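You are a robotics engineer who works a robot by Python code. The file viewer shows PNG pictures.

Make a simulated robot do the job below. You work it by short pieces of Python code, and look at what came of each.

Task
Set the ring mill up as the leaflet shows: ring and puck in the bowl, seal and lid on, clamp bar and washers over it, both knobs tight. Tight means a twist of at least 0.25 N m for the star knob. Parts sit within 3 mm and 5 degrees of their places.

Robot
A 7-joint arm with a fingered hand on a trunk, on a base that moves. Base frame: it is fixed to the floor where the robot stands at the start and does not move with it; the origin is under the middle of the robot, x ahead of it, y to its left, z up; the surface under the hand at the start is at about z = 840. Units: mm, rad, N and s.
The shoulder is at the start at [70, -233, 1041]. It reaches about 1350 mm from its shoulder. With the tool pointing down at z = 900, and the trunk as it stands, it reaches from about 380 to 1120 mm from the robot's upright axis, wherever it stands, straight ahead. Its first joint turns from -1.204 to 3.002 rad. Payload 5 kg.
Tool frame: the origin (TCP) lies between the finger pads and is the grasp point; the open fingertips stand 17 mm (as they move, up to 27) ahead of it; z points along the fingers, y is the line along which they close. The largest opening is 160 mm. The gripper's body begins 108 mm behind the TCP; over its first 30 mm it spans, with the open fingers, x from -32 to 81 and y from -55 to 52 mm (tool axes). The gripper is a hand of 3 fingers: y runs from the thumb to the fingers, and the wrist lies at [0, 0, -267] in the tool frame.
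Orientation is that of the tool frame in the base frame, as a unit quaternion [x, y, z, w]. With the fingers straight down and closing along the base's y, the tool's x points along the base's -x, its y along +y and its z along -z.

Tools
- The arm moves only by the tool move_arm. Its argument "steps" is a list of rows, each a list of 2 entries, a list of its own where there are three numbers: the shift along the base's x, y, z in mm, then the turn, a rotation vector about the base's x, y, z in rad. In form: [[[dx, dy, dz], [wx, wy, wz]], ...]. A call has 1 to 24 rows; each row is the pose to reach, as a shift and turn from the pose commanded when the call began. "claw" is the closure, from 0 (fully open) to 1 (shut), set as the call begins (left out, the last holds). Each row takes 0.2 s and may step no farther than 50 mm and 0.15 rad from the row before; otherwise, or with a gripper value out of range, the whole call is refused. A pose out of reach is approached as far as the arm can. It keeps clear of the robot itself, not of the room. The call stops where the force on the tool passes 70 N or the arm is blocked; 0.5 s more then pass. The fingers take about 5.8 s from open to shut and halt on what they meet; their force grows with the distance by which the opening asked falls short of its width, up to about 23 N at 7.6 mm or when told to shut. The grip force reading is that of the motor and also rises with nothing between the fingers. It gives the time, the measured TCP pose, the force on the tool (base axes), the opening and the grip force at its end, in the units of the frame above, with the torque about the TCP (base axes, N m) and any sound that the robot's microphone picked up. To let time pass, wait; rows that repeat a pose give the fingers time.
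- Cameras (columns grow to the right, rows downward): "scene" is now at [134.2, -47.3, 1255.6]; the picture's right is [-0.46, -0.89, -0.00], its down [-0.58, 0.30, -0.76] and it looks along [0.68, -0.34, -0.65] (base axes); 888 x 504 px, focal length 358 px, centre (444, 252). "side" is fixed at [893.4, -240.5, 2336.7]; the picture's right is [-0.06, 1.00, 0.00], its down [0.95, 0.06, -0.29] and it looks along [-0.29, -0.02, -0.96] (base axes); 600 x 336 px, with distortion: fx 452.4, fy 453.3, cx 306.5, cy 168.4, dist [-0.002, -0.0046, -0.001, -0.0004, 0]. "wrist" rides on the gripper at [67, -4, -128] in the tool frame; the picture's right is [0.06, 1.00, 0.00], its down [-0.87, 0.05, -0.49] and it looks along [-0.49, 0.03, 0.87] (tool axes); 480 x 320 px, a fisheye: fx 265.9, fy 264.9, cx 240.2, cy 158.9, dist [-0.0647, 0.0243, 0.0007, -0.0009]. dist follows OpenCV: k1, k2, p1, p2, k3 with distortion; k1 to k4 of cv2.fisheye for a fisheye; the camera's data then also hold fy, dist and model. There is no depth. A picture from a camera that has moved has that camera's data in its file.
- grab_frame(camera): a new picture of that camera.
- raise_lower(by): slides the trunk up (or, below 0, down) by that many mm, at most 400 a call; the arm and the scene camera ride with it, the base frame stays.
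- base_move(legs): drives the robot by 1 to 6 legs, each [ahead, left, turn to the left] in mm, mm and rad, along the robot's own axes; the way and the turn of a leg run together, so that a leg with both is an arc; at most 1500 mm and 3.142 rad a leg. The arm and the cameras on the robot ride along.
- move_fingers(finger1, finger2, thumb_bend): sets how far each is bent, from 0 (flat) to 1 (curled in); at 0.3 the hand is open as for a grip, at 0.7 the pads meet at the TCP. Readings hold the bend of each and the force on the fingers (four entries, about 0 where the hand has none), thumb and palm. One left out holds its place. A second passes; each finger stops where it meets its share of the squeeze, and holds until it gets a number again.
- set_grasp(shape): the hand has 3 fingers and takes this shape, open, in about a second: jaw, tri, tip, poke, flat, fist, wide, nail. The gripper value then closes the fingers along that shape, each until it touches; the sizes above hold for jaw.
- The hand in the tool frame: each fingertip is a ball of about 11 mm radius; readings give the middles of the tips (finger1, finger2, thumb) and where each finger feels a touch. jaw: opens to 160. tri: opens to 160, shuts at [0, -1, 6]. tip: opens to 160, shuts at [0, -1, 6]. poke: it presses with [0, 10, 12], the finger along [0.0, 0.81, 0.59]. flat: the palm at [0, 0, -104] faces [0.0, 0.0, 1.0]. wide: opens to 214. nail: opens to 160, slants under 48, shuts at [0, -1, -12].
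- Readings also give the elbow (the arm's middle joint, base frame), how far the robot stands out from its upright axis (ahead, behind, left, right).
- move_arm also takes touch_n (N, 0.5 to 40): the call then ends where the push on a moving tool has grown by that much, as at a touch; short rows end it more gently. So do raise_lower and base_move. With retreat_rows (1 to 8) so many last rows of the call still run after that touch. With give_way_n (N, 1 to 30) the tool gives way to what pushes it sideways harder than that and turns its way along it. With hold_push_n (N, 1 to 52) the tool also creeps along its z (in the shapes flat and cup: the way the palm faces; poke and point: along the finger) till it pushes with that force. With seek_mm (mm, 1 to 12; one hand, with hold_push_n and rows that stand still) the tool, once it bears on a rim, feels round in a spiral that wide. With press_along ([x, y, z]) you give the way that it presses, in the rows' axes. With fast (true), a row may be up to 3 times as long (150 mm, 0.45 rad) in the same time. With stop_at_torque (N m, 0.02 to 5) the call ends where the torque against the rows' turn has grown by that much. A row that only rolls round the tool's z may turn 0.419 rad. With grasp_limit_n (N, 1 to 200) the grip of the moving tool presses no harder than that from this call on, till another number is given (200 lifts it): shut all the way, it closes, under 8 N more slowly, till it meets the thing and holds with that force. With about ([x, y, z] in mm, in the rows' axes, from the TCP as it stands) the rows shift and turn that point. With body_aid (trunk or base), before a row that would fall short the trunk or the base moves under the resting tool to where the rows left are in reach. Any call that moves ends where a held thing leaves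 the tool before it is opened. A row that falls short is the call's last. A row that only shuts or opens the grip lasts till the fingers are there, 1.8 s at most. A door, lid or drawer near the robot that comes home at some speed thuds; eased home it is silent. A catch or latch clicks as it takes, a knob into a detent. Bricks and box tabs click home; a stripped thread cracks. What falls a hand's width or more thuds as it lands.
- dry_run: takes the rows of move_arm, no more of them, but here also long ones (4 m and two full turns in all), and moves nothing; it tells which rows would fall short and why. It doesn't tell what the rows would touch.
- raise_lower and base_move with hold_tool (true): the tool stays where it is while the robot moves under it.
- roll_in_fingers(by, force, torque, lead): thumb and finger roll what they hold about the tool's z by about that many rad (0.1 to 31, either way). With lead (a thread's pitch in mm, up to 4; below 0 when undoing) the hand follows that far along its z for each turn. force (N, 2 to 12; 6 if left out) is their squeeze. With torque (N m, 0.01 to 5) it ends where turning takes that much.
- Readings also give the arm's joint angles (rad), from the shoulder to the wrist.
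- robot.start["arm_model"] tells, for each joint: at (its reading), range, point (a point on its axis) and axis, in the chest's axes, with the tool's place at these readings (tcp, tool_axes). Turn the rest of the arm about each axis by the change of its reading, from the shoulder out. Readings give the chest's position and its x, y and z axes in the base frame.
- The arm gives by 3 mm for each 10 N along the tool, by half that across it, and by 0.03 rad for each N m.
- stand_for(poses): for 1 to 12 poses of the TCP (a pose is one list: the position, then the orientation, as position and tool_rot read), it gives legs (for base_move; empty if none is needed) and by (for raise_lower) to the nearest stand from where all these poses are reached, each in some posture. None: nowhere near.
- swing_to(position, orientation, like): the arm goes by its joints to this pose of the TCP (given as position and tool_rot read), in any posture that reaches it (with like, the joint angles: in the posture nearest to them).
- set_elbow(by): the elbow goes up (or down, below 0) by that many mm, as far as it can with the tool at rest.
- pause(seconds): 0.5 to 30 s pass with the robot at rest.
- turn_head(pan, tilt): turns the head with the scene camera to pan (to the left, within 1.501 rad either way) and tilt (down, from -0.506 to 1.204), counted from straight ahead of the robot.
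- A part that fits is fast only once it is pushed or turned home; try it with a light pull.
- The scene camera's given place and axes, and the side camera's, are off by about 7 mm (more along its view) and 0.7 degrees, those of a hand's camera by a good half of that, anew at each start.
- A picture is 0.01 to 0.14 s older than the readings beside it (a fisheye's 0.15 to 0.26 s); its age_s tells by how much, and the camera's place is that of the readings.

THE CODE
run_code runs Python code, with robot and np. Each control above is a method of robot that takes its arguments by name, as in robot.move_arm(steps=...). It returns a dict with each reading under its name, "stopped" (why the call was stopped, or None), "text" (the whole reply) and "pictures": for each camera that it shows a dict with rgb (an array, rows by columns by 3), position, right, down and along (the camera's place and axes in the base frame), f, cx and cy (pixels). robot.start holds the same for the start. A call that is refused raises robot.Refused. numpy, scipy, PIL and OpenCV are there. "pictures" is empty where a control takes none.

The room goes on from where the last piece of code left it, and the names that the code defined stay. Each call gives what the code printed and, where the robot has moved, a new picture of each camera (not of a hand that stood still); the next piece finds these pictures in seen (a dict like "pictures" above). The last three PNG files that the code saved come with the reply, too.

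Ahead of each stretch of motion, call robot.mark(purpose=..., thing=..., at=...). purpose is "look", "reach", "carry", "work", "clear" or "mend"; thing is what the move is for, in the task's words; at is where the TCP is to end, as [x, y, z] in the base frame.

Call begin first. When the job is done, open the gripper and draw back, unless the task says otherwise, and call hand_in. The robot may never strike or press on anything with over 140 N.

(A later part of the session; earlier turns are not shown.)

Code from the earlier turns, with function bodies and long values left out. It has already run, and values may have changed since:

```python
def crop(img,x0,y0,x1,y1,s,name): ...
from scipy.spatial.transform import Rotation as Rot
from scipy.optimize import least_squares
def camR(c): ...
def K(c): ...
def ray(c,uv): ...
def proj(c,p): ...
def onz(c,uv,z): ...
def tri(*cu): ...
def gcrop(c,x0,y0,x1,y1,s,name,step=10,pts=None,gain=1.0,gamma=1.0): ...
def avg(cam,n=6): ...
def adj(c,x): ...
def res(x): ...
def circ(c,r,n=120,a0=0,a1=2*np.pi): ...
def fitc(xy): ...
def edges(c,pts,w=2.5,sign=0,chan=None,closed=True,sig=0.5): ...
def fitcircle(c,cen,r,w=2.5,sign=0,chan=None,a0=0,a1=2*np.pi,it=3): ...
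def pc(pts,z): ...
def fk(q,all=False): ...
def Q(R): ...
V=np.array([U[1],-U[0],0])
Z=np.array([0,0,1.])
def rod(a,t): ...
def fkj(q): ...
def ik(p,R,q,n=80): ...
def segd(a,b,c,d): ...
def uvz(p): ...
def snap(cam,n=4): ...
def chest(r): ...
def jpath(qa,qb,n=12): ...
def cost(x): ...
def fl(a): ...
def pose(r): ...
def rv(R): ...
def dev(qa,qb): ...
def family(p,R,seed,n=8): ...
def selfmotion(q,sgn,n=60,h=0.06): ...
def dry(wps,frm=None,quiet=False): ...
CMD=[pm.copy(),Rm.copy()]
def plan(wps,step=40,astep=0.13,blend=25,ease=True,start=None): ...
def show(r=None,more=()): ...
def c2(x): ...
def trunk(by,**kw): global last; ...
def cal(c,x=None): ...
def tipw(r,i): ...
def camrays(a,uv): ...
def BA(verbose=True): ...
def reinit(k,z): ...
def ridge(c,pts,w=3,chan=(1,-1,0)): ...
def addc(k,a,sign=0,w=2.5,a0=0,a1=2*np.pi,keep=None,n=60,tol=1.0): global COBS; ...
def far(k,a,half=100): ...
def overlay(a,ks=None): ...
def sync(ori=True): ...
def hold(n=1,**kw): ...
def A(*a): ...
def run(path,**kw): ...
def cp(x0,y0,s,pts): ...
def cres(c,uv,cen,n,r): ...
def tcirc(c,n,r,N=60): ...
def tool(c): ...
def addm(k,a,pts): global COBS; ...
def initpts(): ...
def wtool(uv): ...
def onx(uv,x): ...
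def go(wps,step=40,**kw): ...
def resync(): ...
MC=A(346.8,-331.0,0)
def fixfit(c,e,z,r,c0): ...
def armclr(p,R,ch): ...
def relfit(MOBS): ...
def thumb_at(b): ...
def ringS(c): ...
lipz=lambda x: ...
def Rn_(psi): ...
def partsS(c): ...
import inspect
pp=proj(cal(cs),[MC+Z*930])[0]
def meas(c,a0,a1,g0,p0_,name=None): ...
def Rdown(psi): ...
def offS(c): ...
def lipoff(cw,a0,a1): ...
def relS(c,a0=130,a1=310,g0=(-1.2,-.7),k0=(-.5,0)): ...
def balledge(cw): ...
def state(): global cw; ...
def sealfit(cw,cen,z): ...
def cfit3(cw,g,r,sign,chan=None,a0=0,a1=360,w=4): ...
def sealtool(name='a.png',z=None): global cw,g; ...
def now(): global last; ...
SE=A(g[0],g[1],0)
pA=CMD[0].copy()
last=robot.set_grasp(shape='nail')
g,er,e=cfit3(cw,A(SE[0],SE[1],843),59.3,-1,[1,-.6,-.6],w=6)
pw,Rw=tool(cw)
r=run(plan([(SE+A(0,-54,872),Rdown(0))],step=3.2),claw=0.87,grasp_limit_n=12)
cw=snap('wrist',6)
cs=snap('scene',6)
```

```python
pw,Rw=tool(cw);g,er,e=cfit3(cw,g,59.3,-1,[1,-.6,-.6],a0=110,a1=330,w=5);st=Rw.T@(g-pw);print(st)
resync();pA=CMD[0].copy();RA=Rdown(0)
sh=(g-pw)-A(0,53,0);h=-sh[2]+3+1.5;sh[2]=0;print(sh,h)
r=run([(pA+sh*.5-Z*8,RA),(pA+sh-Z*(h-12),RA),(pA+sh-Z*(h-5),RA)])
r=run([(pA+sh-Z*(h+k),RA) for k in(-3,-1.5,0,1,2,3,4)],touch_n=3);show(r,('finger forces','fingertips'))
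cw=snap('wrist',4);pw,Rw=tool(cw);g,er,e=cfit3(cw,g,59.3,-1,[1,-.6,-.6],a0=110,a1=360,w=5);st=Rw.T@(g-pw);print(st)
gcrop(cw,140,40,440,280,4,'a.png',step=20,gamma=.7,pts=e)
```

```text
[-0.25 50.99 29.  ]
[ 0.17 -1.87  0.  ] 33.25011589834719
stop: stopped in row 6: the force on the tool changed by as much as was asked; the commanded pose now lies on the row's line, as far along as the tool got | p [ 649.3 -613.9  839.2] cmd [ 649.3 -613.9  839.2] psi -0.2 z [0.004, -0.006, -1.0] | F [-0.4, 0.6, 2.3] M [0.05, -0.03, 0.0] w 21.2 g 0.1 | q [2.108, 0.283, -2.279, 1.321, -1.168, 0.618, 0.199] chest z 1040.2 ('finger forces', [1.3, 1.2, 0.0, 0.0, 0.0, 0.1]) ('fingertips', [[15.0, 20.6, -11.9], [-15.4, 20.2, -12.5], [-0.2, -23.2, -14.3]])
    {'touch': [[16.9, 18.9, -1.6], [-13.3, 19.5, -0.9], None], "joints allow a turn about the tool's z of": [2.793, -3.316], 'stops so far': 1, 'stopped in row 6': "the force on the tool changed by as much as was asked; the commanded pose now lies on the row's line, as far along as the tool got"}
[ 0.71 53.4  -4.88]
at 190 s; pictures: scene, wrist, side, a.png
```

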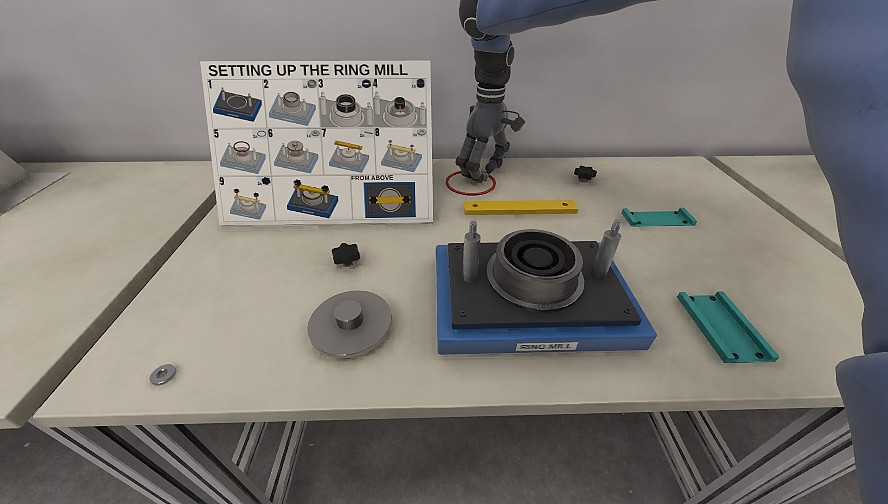

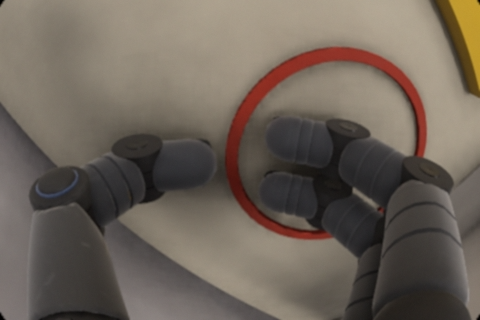

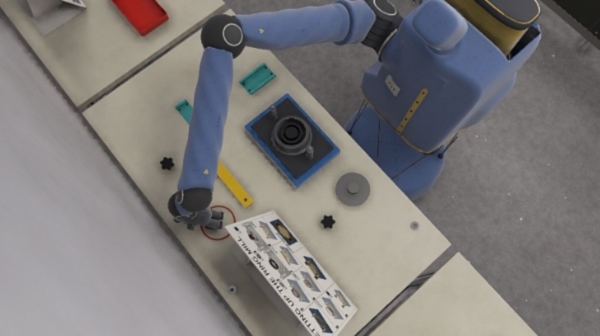

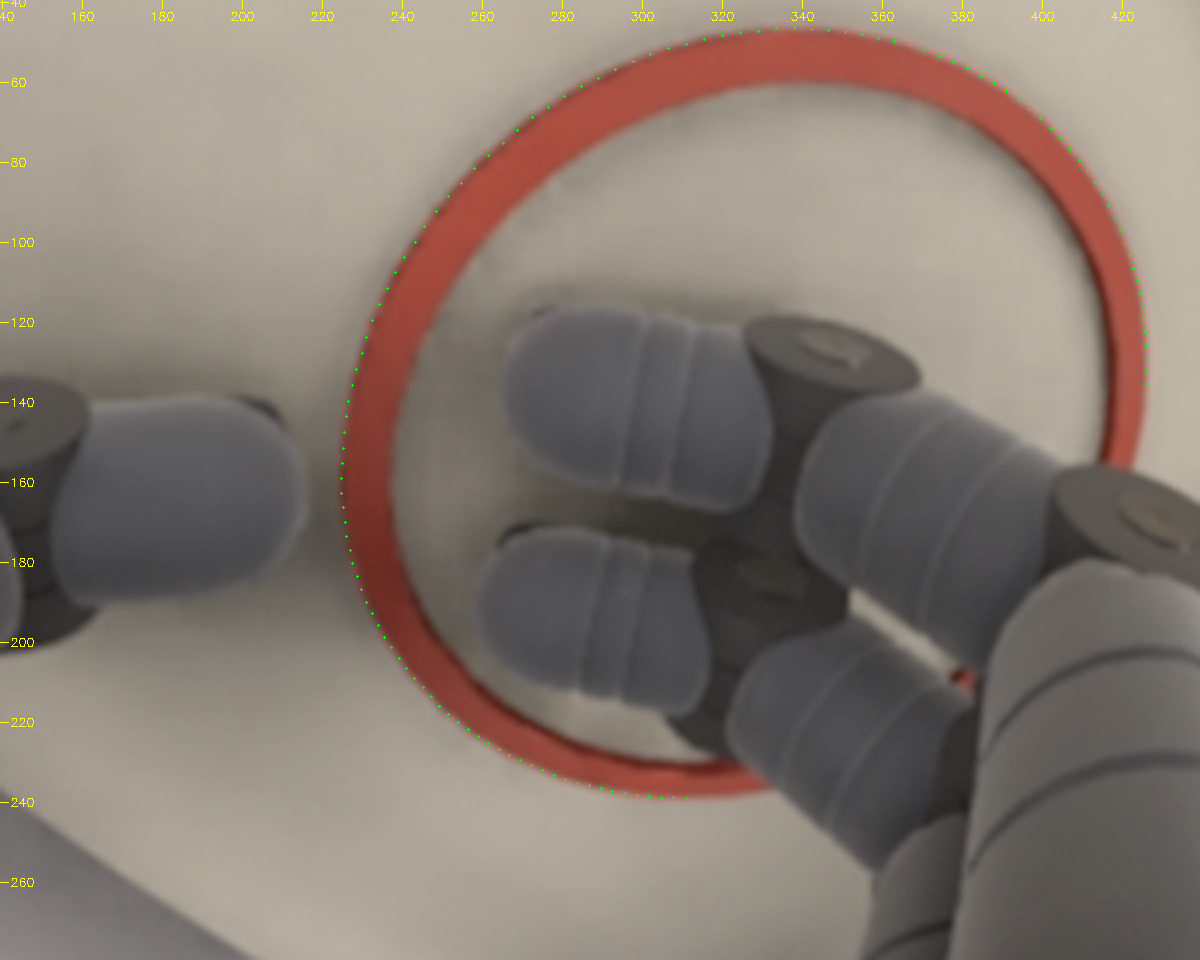

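```python
pA=CMD[0].copy();RA=Rdown(0)@Rot.from_rotvec([np.radians(-.8),0,0]).as_matrix()
r=run([(pA,RA)]*6,claw=1,grasp_limit_n=6,hold_push_n=3);show(r,('finger forces','fingertips'))
cw=snap('wrist',4);pw,Rw=tool(cw);g,er,e=cfit3(cw,g,59.3,-1,[1,-.6,-.6],a0=110,a1=360,w=5);st=Rw.T@(g-pw);print(st)
gcrop(cw,140,40,440,280,4,'a.png',step=20,gamma=.7,pts=e)
```

```text
stop: None | p [ 649.4 -613.7  838.5] cmd [ 649.4 -613.7  838.5] psi -0.2 z [0.004, 0.01, -1.0] | F [-0.8, -0.4, 2.2] M [-0.03, 0.03, 0.02] w 2.4 g 5.9 | q [2.105, 0.283, -2.278, 1.312, -1.168, 0.63, 0.19] chest z 1040.2 ('finger forces', [3.1, 2.7, 0.0, 0.0, 5.7, 0.1]) ('fingertips', [[14.7, 9.8, -12.0], [-15.0, 10.7, -12.2], [-0.5, -13.7, -13.2]])
    {'mean force': [-0.1, 0.29, 2.33], 'touch': [[20.1, 4.6, -1.5], [-20.3, 5.0, -2.3], [0.2, -7.6, -2.4]], "joints allow a turn about the tool's z of": [2.967, -3.316], 'stops so far': 1}
[ 0.12 52.66 -4.45]
at 192 s; pictures: scene, wrist, side, a.png
```

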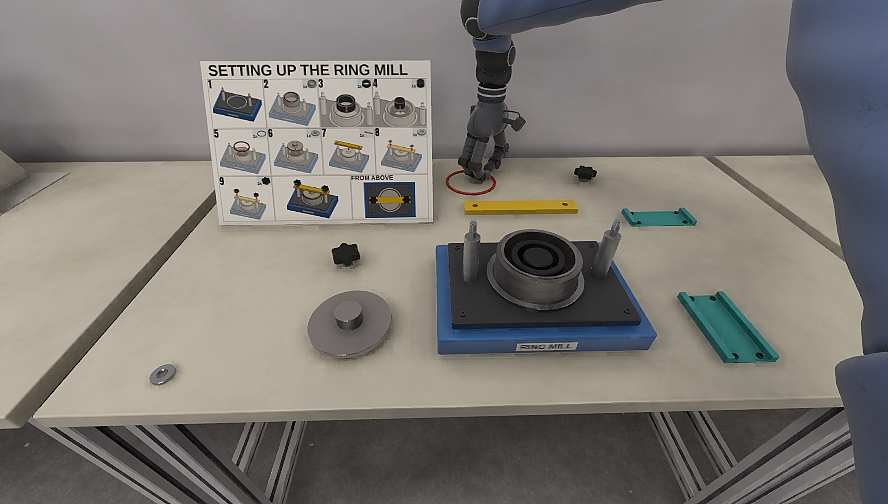

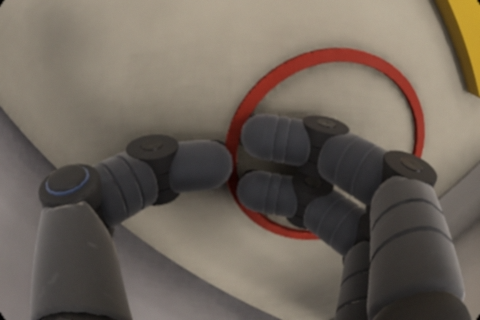

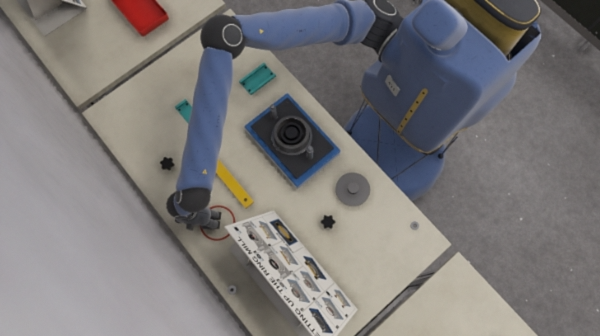

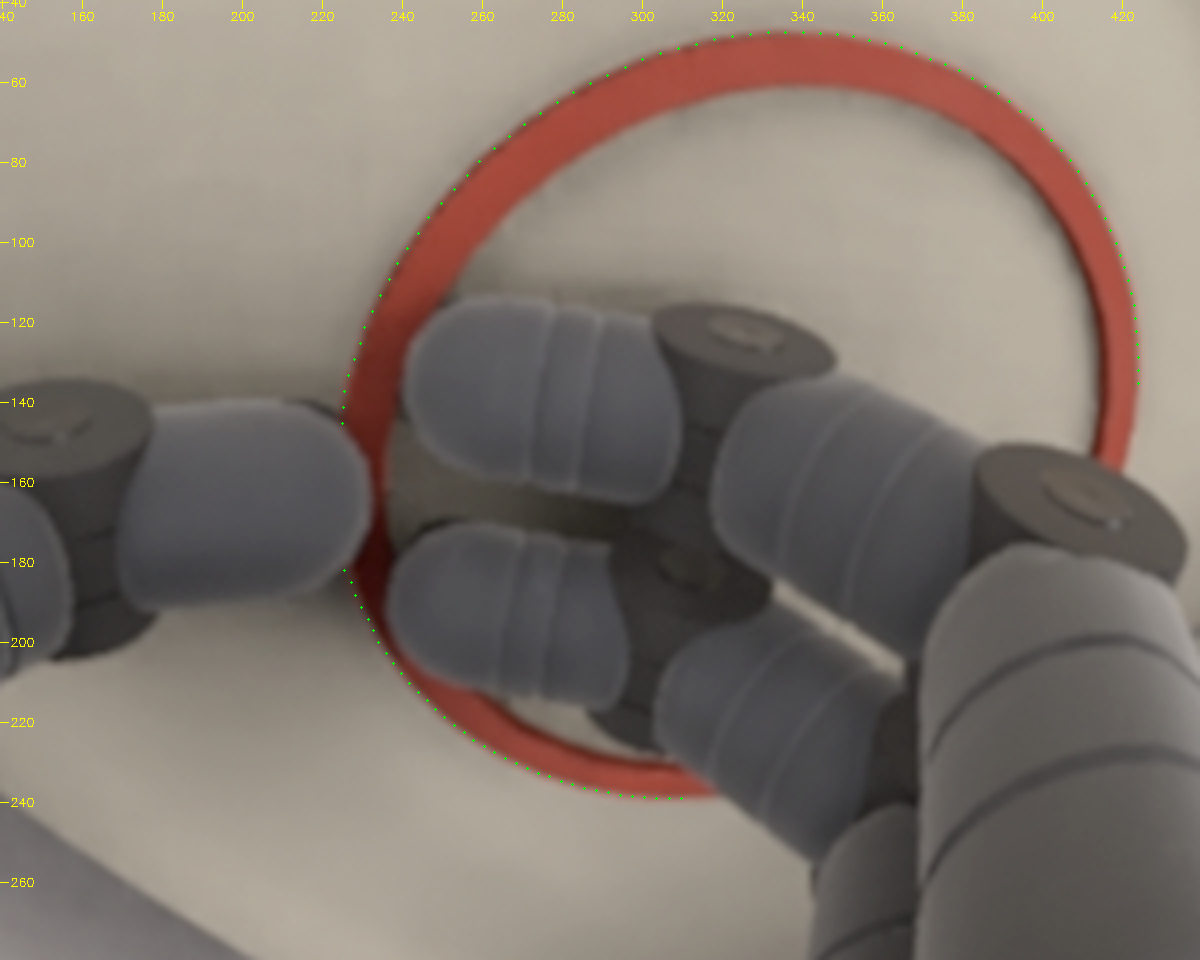

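```python
robot.mark(purpose='carry',thing='seal',at=[MC[0],MC[1]-52.7,936])
pA=CMD[0].copy();RA=CMD[1].copy()
r=run([(pA+Z*k,RA) for k in(4,11,19,27,35)]);show(r,('finger forces','fingertips'))
def cfit5(c1,cen,nrm,r,sign,chan,a0,a1,w=5):
    cc=cal(c1);x=np.r_[cen,nrm[:2]/nrm[2]];o=cc['position']
    def pts(x):
        P_=circ(x[:3],r,120,np.radians(a0),np.radians(a1));P_[:,2]-=(P_[:,:2]-x[:2])@x[3:];v_=P_-x[:3];return x[:3]+v_*r/np.linalg.norm(v_,axis=1)[:,None]
    for i in range(6):
        e=edges(cc,pts(x),w if i<4 else 2,sign,chan);D_=ray(cc,e)
        def f(x):
            n_=A(x[3],x[4],1);t=((x[:3]-o)@n_)/(D_@n_);return np.linalg.norm(o+D_*t[:,None]-x[:3],axis=1)-r
        s=least_squares(f,x,loss='soft_l1',f_scale=.15,x_scale=[1,1,1,.01,.01]);x=s.x
    n_=A(x[3],x[4],1);return x[:3],n_/np.linalg.norm(n_),np.median(abs(s.fun)),e
cw=snap('wrist',4);cs=snap('scene');pw,Rw=tool(cw)
g,n_,er,e=cfit5(cw,pw+Rw@st,Z,59.3,-1,[1,-.6,-.6],110,360);print(Rw.T@(g-pw),n_,er)
gcrop(cw,140,40,440,280,4,'a.png',step=20,gamma=.7,pts=e);gcrop(cs,435,110,535,200,11,'b.png',gamma=.7)
```

```text
stop: None | p [ 650.1 -614.7  873.2] cmd [ 649.4 -613.7  873.5] psi -0.2 z [0.006, 0.008, -1.0] | F [-0.7, -0.1, -0.6] M [-0.04, -0.01, -0.02] w 1.3 g 5.7 | q [2.138, 0.276, -2.276, 1.292, -1.203, 0.667, 0.164] chest z 1040.2 ('finger forces', [2.6, 2.3, 0.0, 0.0, 4.7, 0.0]) ('fingertips', [[15.8, 10.2, -11.0], [-14.2, 10.0, -11.4], [-0.5, -13.7, -13.2]])
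    {'touch': [[21.4, 2.2, -1.8], [-21.7, 3.0, -1.5], [0.5, -6.2, -2.2]], "joints allow a turn about the tool's z of": [2.967, -3.316], 'stops so far': 1}
[ 0.02 53.09 -3.22] [-0.01 -0.01  1.  ] 0.06807926178724699
at 193 s; pictures: scene, wrist, side, a.png, b.png
```

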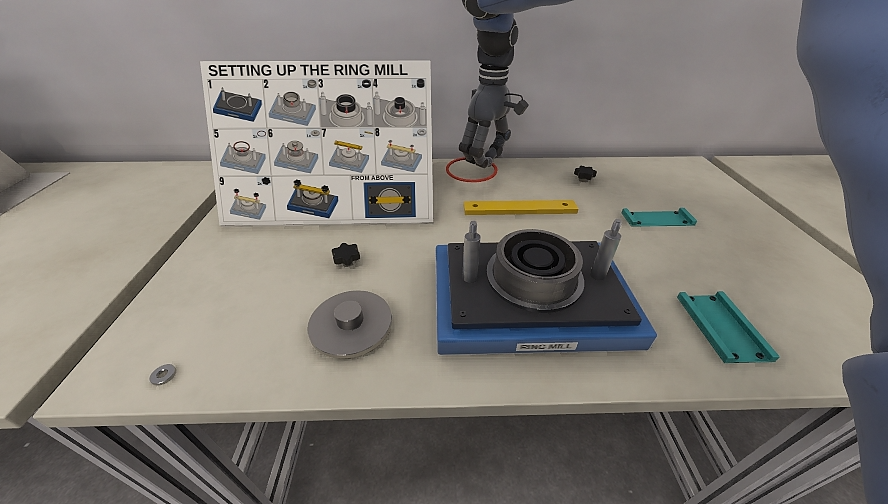

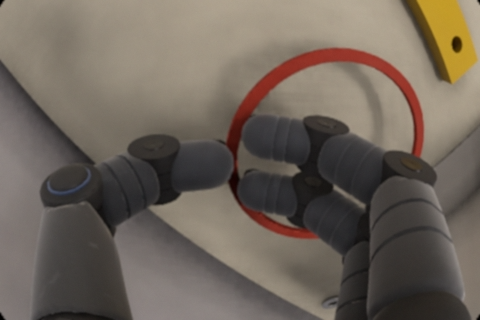

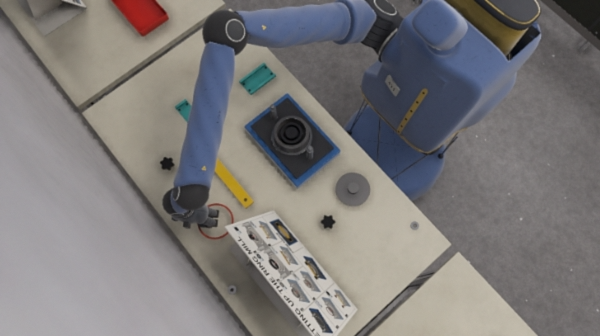

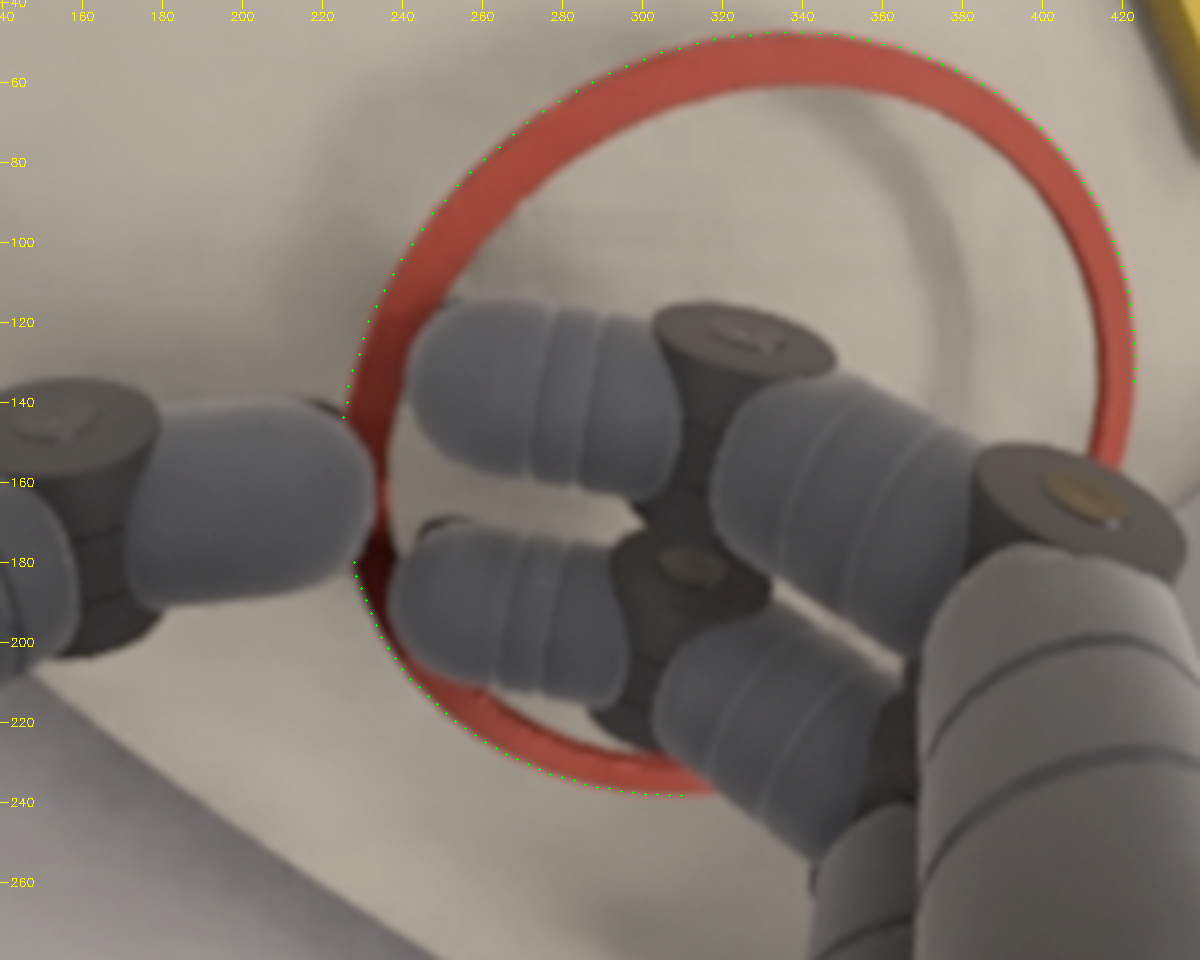

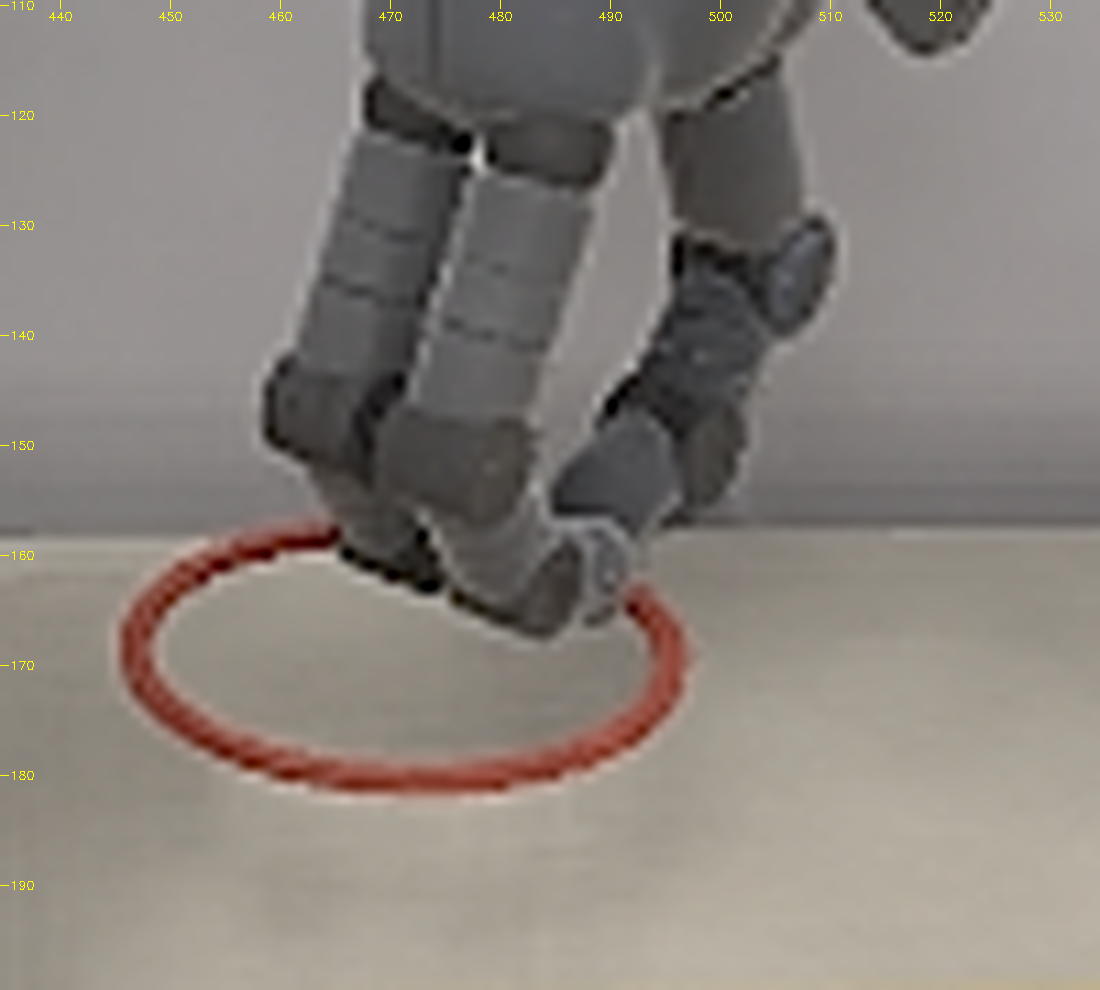

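```python
def Rt_(psi,t): return Rdown(psi)@Rot.from_rotvec([np.radians(t),0,0]).as_matrix()
ST=Rw.T@(g-pw);Rp=Rt_(0,2.0)
pe=MC+Z*958-Rp@ST
r=go([(A(600,-595,950),Rt_(0,0)),(pe+V*130+Z*45,Rp),(pe+V*15+Z*28,Rp),(pe,Rp)],step=30,blend=22);show(r,('finger forces',))
def sealbowl(gam=.7):
    global cw,cs,ST,gS,lS,nS,pw,Rw
    cw=snap('wrist',5);cs=snap('scene');pw,Rw=tool(cw)
    gS,nS,er,e=cfit5(cw,pw+Rw@ST,Z,59.3,-1,[1,-.6,-.6],110,360);ST=Rw.T@(gS-pw);print('in tool',ST,'n',np.round(nS,3).tolist(),round(er,2))
    cc=cal(cw);l=MC
    for i in range(3):
        e2=np.vstack([edges(cc,circ(A(l[0],l[1],935.6),48.9,70,np.radians(a),np.radians(b)),3.5-i*.7,1) for a,b in((100,235),(270,350))]);l,er=fixfit(cc,e2,935.6,48.9,MC)
    lS=A(l[0],l[1],0);print('lip',lS-MC,round(er,2),'seal rel',gS-lS)
    gcrop(cw,180,20,450,260,4.4,'a.png',step=20,gamma=gam,pts=np.vstack([e,e2]));gcrop(cs,pp[0]-65,pp[1]-65,pp[0]+65,pp[1]+45,8,'b.png',gamma=.7)
sealbowl()
```

```text
stop: None | p [ 347.2 -382.9  957.2] cmd [ 346.82 -384.17  956.64] psi -0.2 z [-0.006, -0.038, -0.999] | F [-0.5, -1.1, 0.3] M [-0.04, -0.01, 0.01] w 1.3 g 5.8 | q [2.559, 0.675, -2.131, 2.278, -1.215, 0.606, 0.707] chest z 1039.5 ('finger forces', [2.5, 2.3, 0.0, 0.0, 4.8, 0.1])
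    {'touch': [[21.0, 3.3, -2.3], [-20.6, 3.5, -2.8], [-0.7, -6.7, -1.6]], "joints allow a turn about the tool's z of": [2.269, -3.665], 'stops so far': 1}
in tool [ 0.12 53.04 -3.28] n [-0.001, 0.039, 0.999] 0.11
lip [-1.5   0.91  0.  ] 0.2 seal rel [  2.57  -0.5  958.77]
at 197 s; pictures: scene, wrist, side, a.png, b.png
```

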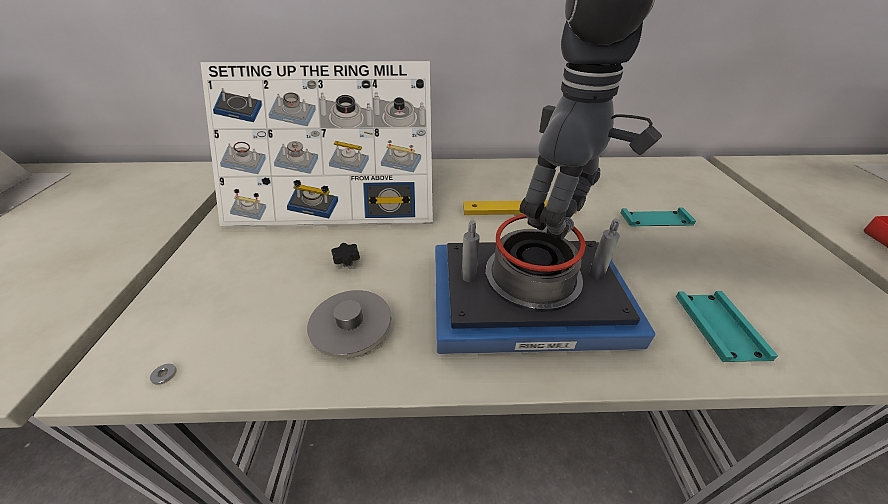

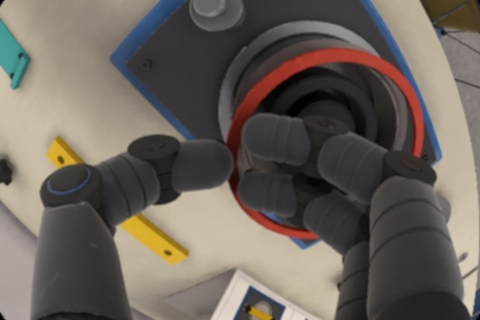

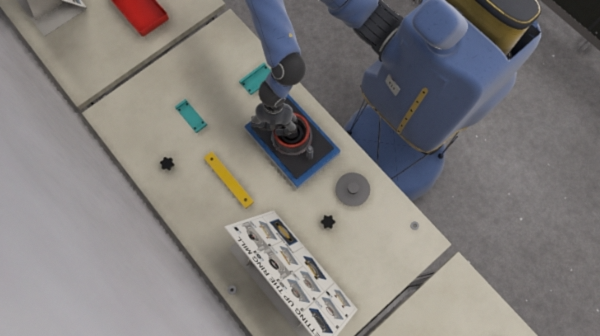

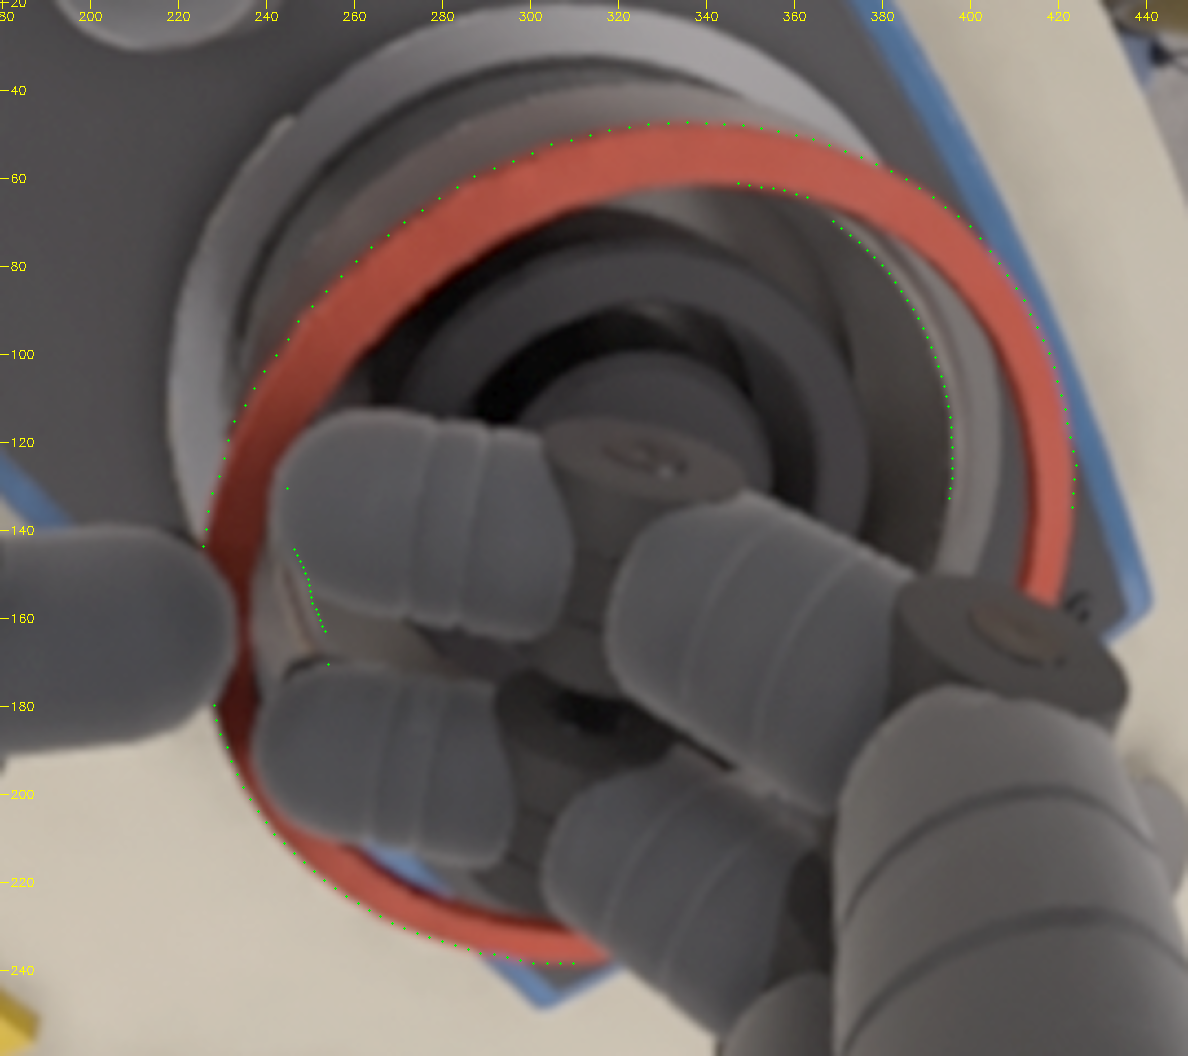

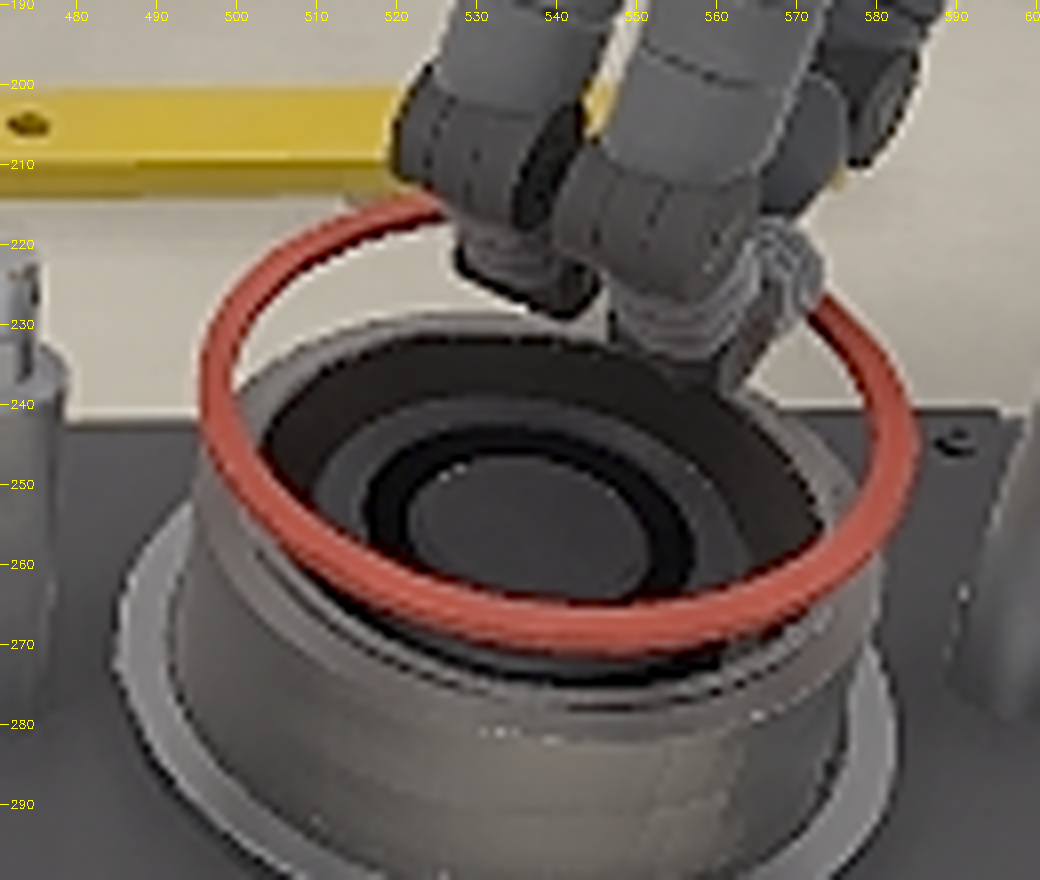

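```python
def bowlW(cw,arcs=(('lip',48.9,935.6,1,(0,0),98,140),('ri',29,929,1,(.3,0),100,235),('ro',37.4,929,-1,(.3,0),150,235))):
    cc=cal(cw);l=MC.copy()
    for i in range(3):
        PP=[];EE=[]
        for k,rr,zz,sg,o,a,b in arcs:
            e=edges(cc,circ(A(l[0]+o[0],l[1]+o[1],zz),rr,int((b-a)/2.5),np.radians(a),np.radians(b)),3.5-i*.7,sg)
            if len(e):PP.append((onz(cc,e,zz)[:,:2]-o,rr));EE.append(e)
        s=least_squares(lambda x:np.concatenate([np.linalg.norm(P_-x,axis=1)-rr for P_,rr in PP]),l[:2],loss='cauchy',f_scale=.3);l=A(*s.x,0)
    return l,np.vstack(EE)
def sealS(cs,z,ny,arcs=((20,215),)):
    cc=cal(cs);l,_=bowlW(cs,(('ri',29,929,1,(.3,.2),0,360),('sh',60,933.2,0,(0,0),0,3)))
    gg=A(l[0],l[1],z)
    for i in range(4):
        P_=np.vstack([circ(gg,56.2,90,np.radians(a),np.radians(b)) for a,b in arcs]);P_[:,2]-=(P_[:,1]-gg[1])*ny+1.5
        e1=edges(cc,P_,5,1,[1,-.6,-.6]);e2=edges(cc,P_,5,-1,[1,-.6,-.6]);D1=ray(cc,e1);D2=ray(cc,e2);o=cc['position'];n_=A(0,ny,1)
        def f(x):
            c0=A(x[0],x[1],z-1.5);out=[]
            for D_,sg in((D1,-1),(D2,1)):
                t=((c0-o)@n_)/(D_@n_);v_=o+D_*t[:,None]-c0;rad=np.linalg.norm(v_,axis=1);tn=abs((v_[:,:2]*D_[:,:2]).sum(1)/rad/D_[:,2]);out.append(rad-56.2-sg*(x[2]+1.5*tn))
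            return np.concatenate(out)
        s=least_squares(f,[gg[0],gg[1],3],loss='cauchy',f_scale=.4);gg=A(s.x[0],s.x[1],z)
    return gg-l
lS,e2=bowlW(cw);print('wrist',gS-lS,lS-MC);sS=sealS(cs,gS[2],nS[1]);print('scene',sS)
```

```text
wrist [  2.95  -0.11 958.77] [-1.88  0.52  0.  ]
Traceback (most recent call last):
  File "code123", line 23, in <module>
    lS,e2=bowlW(cw);print('wrist',gS-lS,lS-MC);sS=sealS(cs,gS[2],nS[1]);print('scene',sS)
                                                  ~~~~~^^^^^^^^^^^^^^^^
  File "code123", line 11, in sealS
    cc=cal(cs);l,_=bowlW(cs,(('ri',29,929,1,(.3,.2),0,360),('sh',60,933.2,0,(0,0),0,3)))
                   ~~~~~^^^^^^^^^^^^^^^^^^^^^^^^^^^^^^^^^^^^^^^^^^^^^^^^^^^^^^^^^^^^^^^^
  File "code123", line 6, in bowlW
    e=edges(cc,circ(A(l[0]+o[0],l[1]+o[1],zz),rr,int((b-a)/2.5),np.radians(a),np.radians(b)),3.5-i*.7,sg)
  File "code5", line 13, in edges
    uv=proj(c,pts);t=np.gradient(uv,axis=0);n=np.c_[t[:,1],-t[:,0]];n/=np.linalg.norm(n,axis=1,keepdims=True)
                     ~~~~~~~~~~~^^^^^^^^^^^
ValueError: Shape of array too small to calculate a numerical gradient, at least (edge_order + 1) elements are required.
at 197 s; pictures: none, as the robot has not moved
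```

```python
src=inspect.getsource(sealS).replace("(('ri',29,929,1,(.3,.2),0,360),('sh',60,933.2,0,(0,0),0,3))","(('ri',29,929,1,(.2,.35),0,360),)");exec(src)
print(sealS(cs,gS[2],nS[1]),sealS(cs,gS[2]-1,nS[1]))
```

```text
[  1.48   1.45 958.77] [  1.89   0.43 957.77]
at 197 s; pictures: none, as the robot has not moved
```

```python
def sealbowl(gam=.7):
    global cw,cs,ST,gS,lS,nS,pw,Rw,sS
    cw=snap('wrist',5);cs=snap('scene');pw,Rw=tool(cw)
    gS,nS,er,e=cfit5(cw,pw+Rw@ST,Z,59.3,-1,[1,-.6,-.6],110,360);ST=Rw.T@(gS-pw);print('in tool',ST,'n',np.round(nS,3).tolist(),round(er,2))
    lS,e2=bowlW(cw);sS=sealS(cs,gS[2],nS[1]);print('lip',lS-MC,'seal rel wrist',gS-lS,'scene',sS,'lateral',(gS-lS)@A(.92,.39,0),sS@A(.92,.39,0))
    gcrop(cw,180,20,450,260,4.4,'a.png',step=20,gamma=gam,pts=e2);gcrop(cs,pp[0]-60,pp[1]-50,pp[0]+60,pp[1]+45,9,'b.png',gamma=.7)
pA=CMD[0].copy();RA=CMD[1].copy();sh=A(-2.4,1.4,0)
r=run([(pA+sh*.6-Z*4,RA),(pA+sh-Z*9.5,RA),(pA+sh-Z*13.5,RA)]);show(r,('finger forces',))
sealbowl()
```

```text
stop: None | p [ 344.5 -382.7  942.2] cmd [ 344.42 -382.77  943.14] psi -0.2 z [-0.006, -0.038, -0.999] | F [0.0, 0.8, -0.2] M [0.01, 0.0, -0.01] w 1.3 g 5.8 | q [2.539, 0.681, -2.131, 2.297, -1.208, 0.581, 0.724] chest z 1039.5 ('finger forces', [2.4, 2.5, 0.0, 0.1, 4.9, 0.0])
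    {'touch': [[20.2, 3.0, -1.6], [-21.1, 2.2, -2.5], [0.7, -7.7, -2.4]], "joints allow a turn about the tool's z of": [2.269, -3.665], 'stops so far': 1}
in tool [ 0.21 52.94 -3.38] n [-0.002, 0.036, 0.999] 0.12
lip [-0.64 -2.14  0.  ] seal rel wrist [ -0.73   4.06 943.92] scene [ -1.44   3.71 943.92] lateral 0.9079547080103413 0.12132732160319572
at 198 s; pictures: scene, wrist, side, a.png, b.png
```

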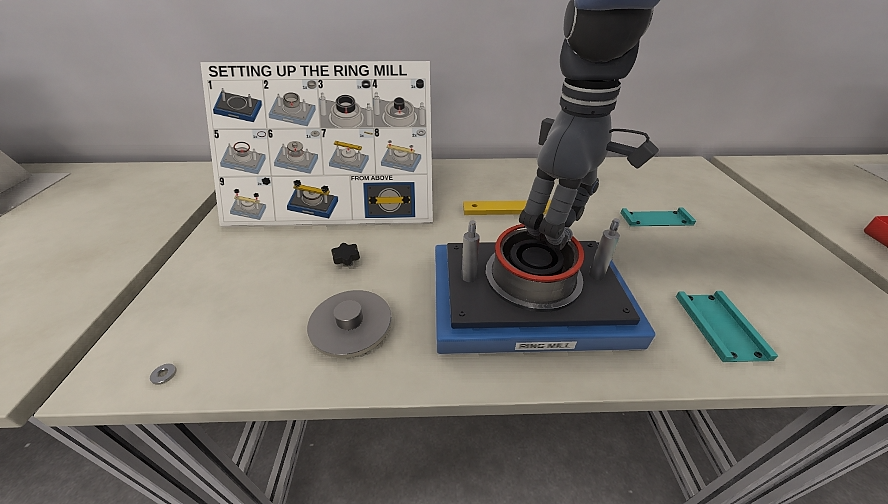

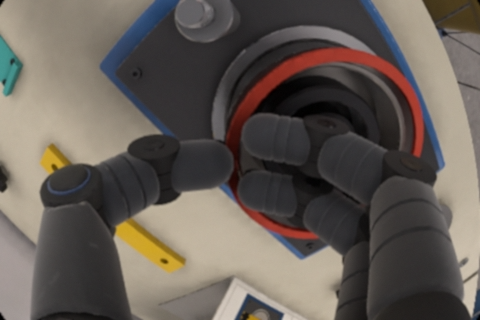

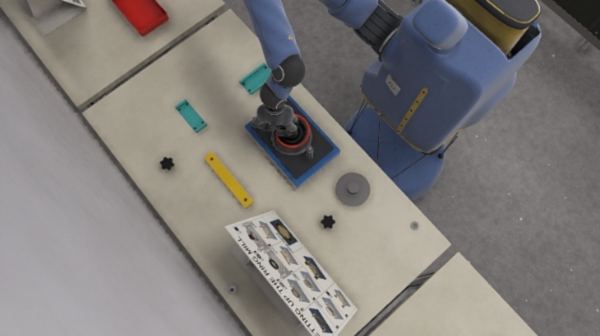

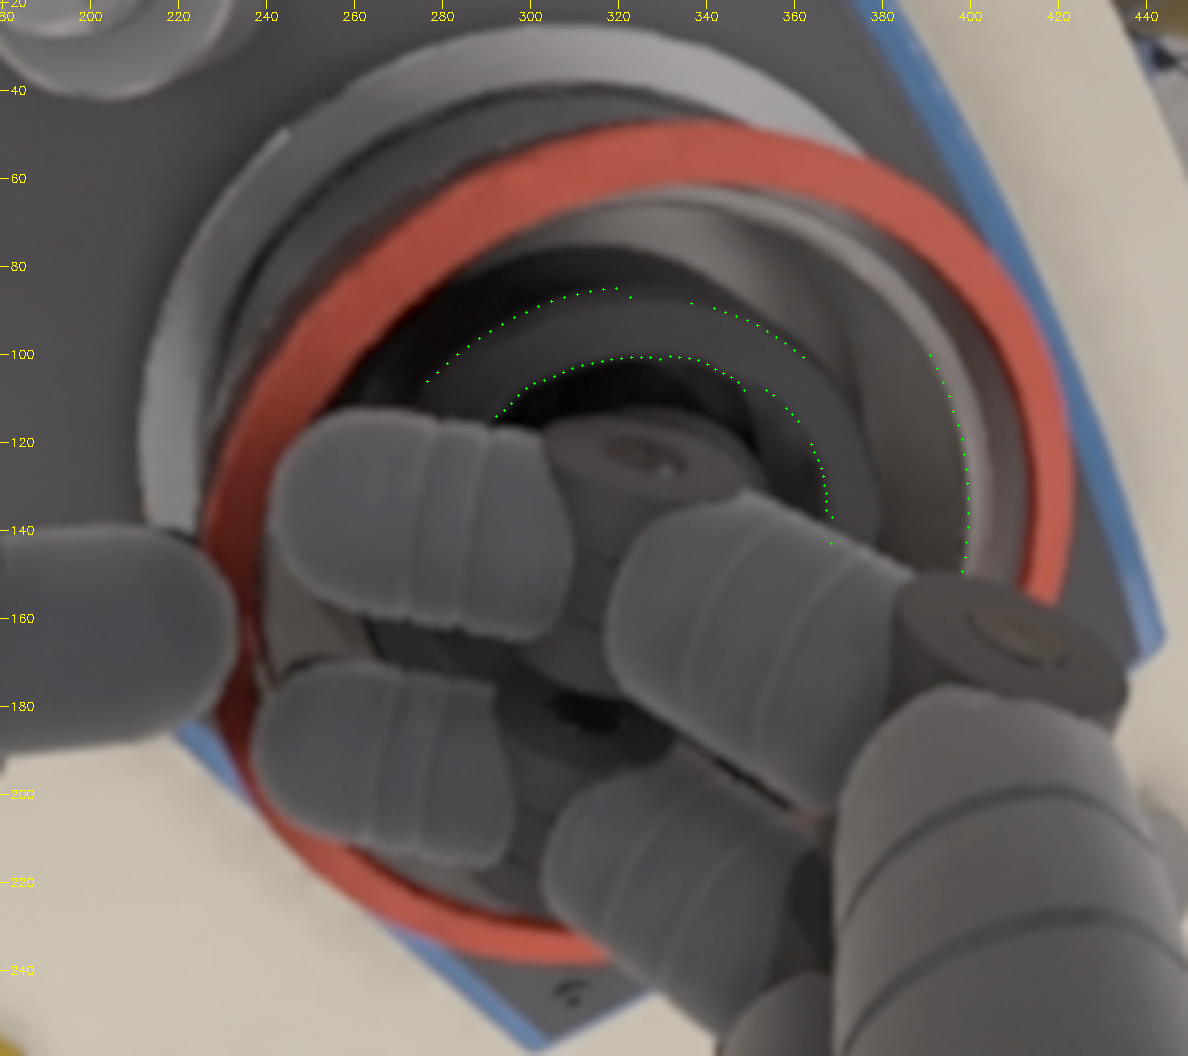

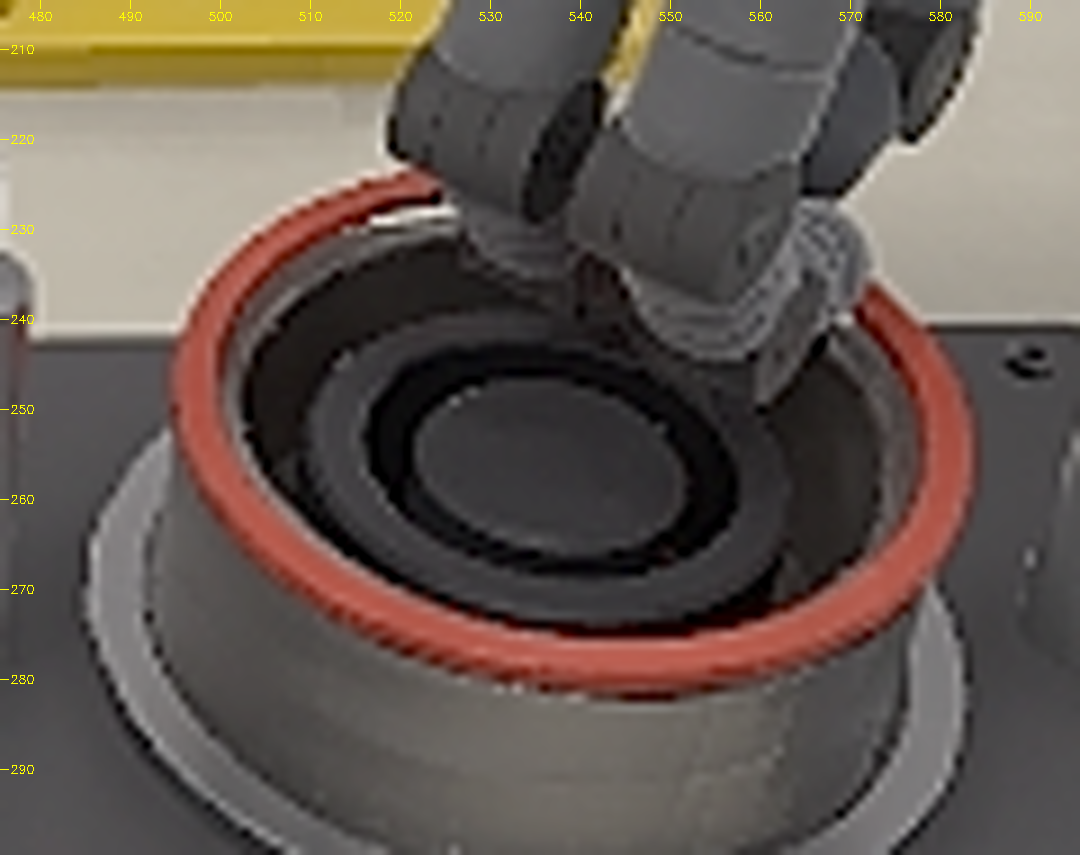

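```python
pA=CMD[0].copy();RA=CMD[1].copy()
r=run([(pA+A(*v_),RA) for v_ in((.6,-1.2,-1.5),(.9,-2.0,-3.0),(.9,-2.6,-4.3),(.9,-3.3,-5.2),(.9,-3.9,-5.5))],touch_n=2.2);show(r,('finger forces',))
sealbowl()
```

```text
stop: stopped in row 5: the force on the tool changed by as much as was asked; the commanded pose now lies on the row's line, as far along as the tool got | p [ 345.7 -384.5  940.4] cmd [ 345.7 -384.5  940.4] psi -0.2 z [-0.006, -0.038, -0.999] | F [-0.4, -0.1, 0.3] M [-0.02, 0.01, 0.0] w 0.9 g 5.3 | q [2.531, 0.682, -2.135, 2.295, -1.208, 0.572, 0.719] chest z 1039.5 ('finger forces', [2.7, 2.8, 0.1, 0.1, 4.8, 0.0])
    {'touch': [[21.5, 2.6, -2.4], [-21.0, 2.7, -2.0], [-0.5, -6.8, -1.9]], "joints allow a turn about the tool's z of": [2.269, -3.665], 'stops so far': 1, 'stopped in row 5': "the force on the tool changed by as much as was asked; the commanded pose now lies on the row's line, as far along as the tool got"}
in tool [ 0.17 53.12 -3.67] n [-0.003, 0.036, 0.999] 0.09
lip [-0.62  0.15  0.  ] seal rel wrist [ -0.61  -0.19 940.53] scene [ -0.81   0.78 940.53] lateral -0.6365835409159115 -0.44211082229212767
at 199 s; pictures: scene, wrist, side, a.png, b.png
```

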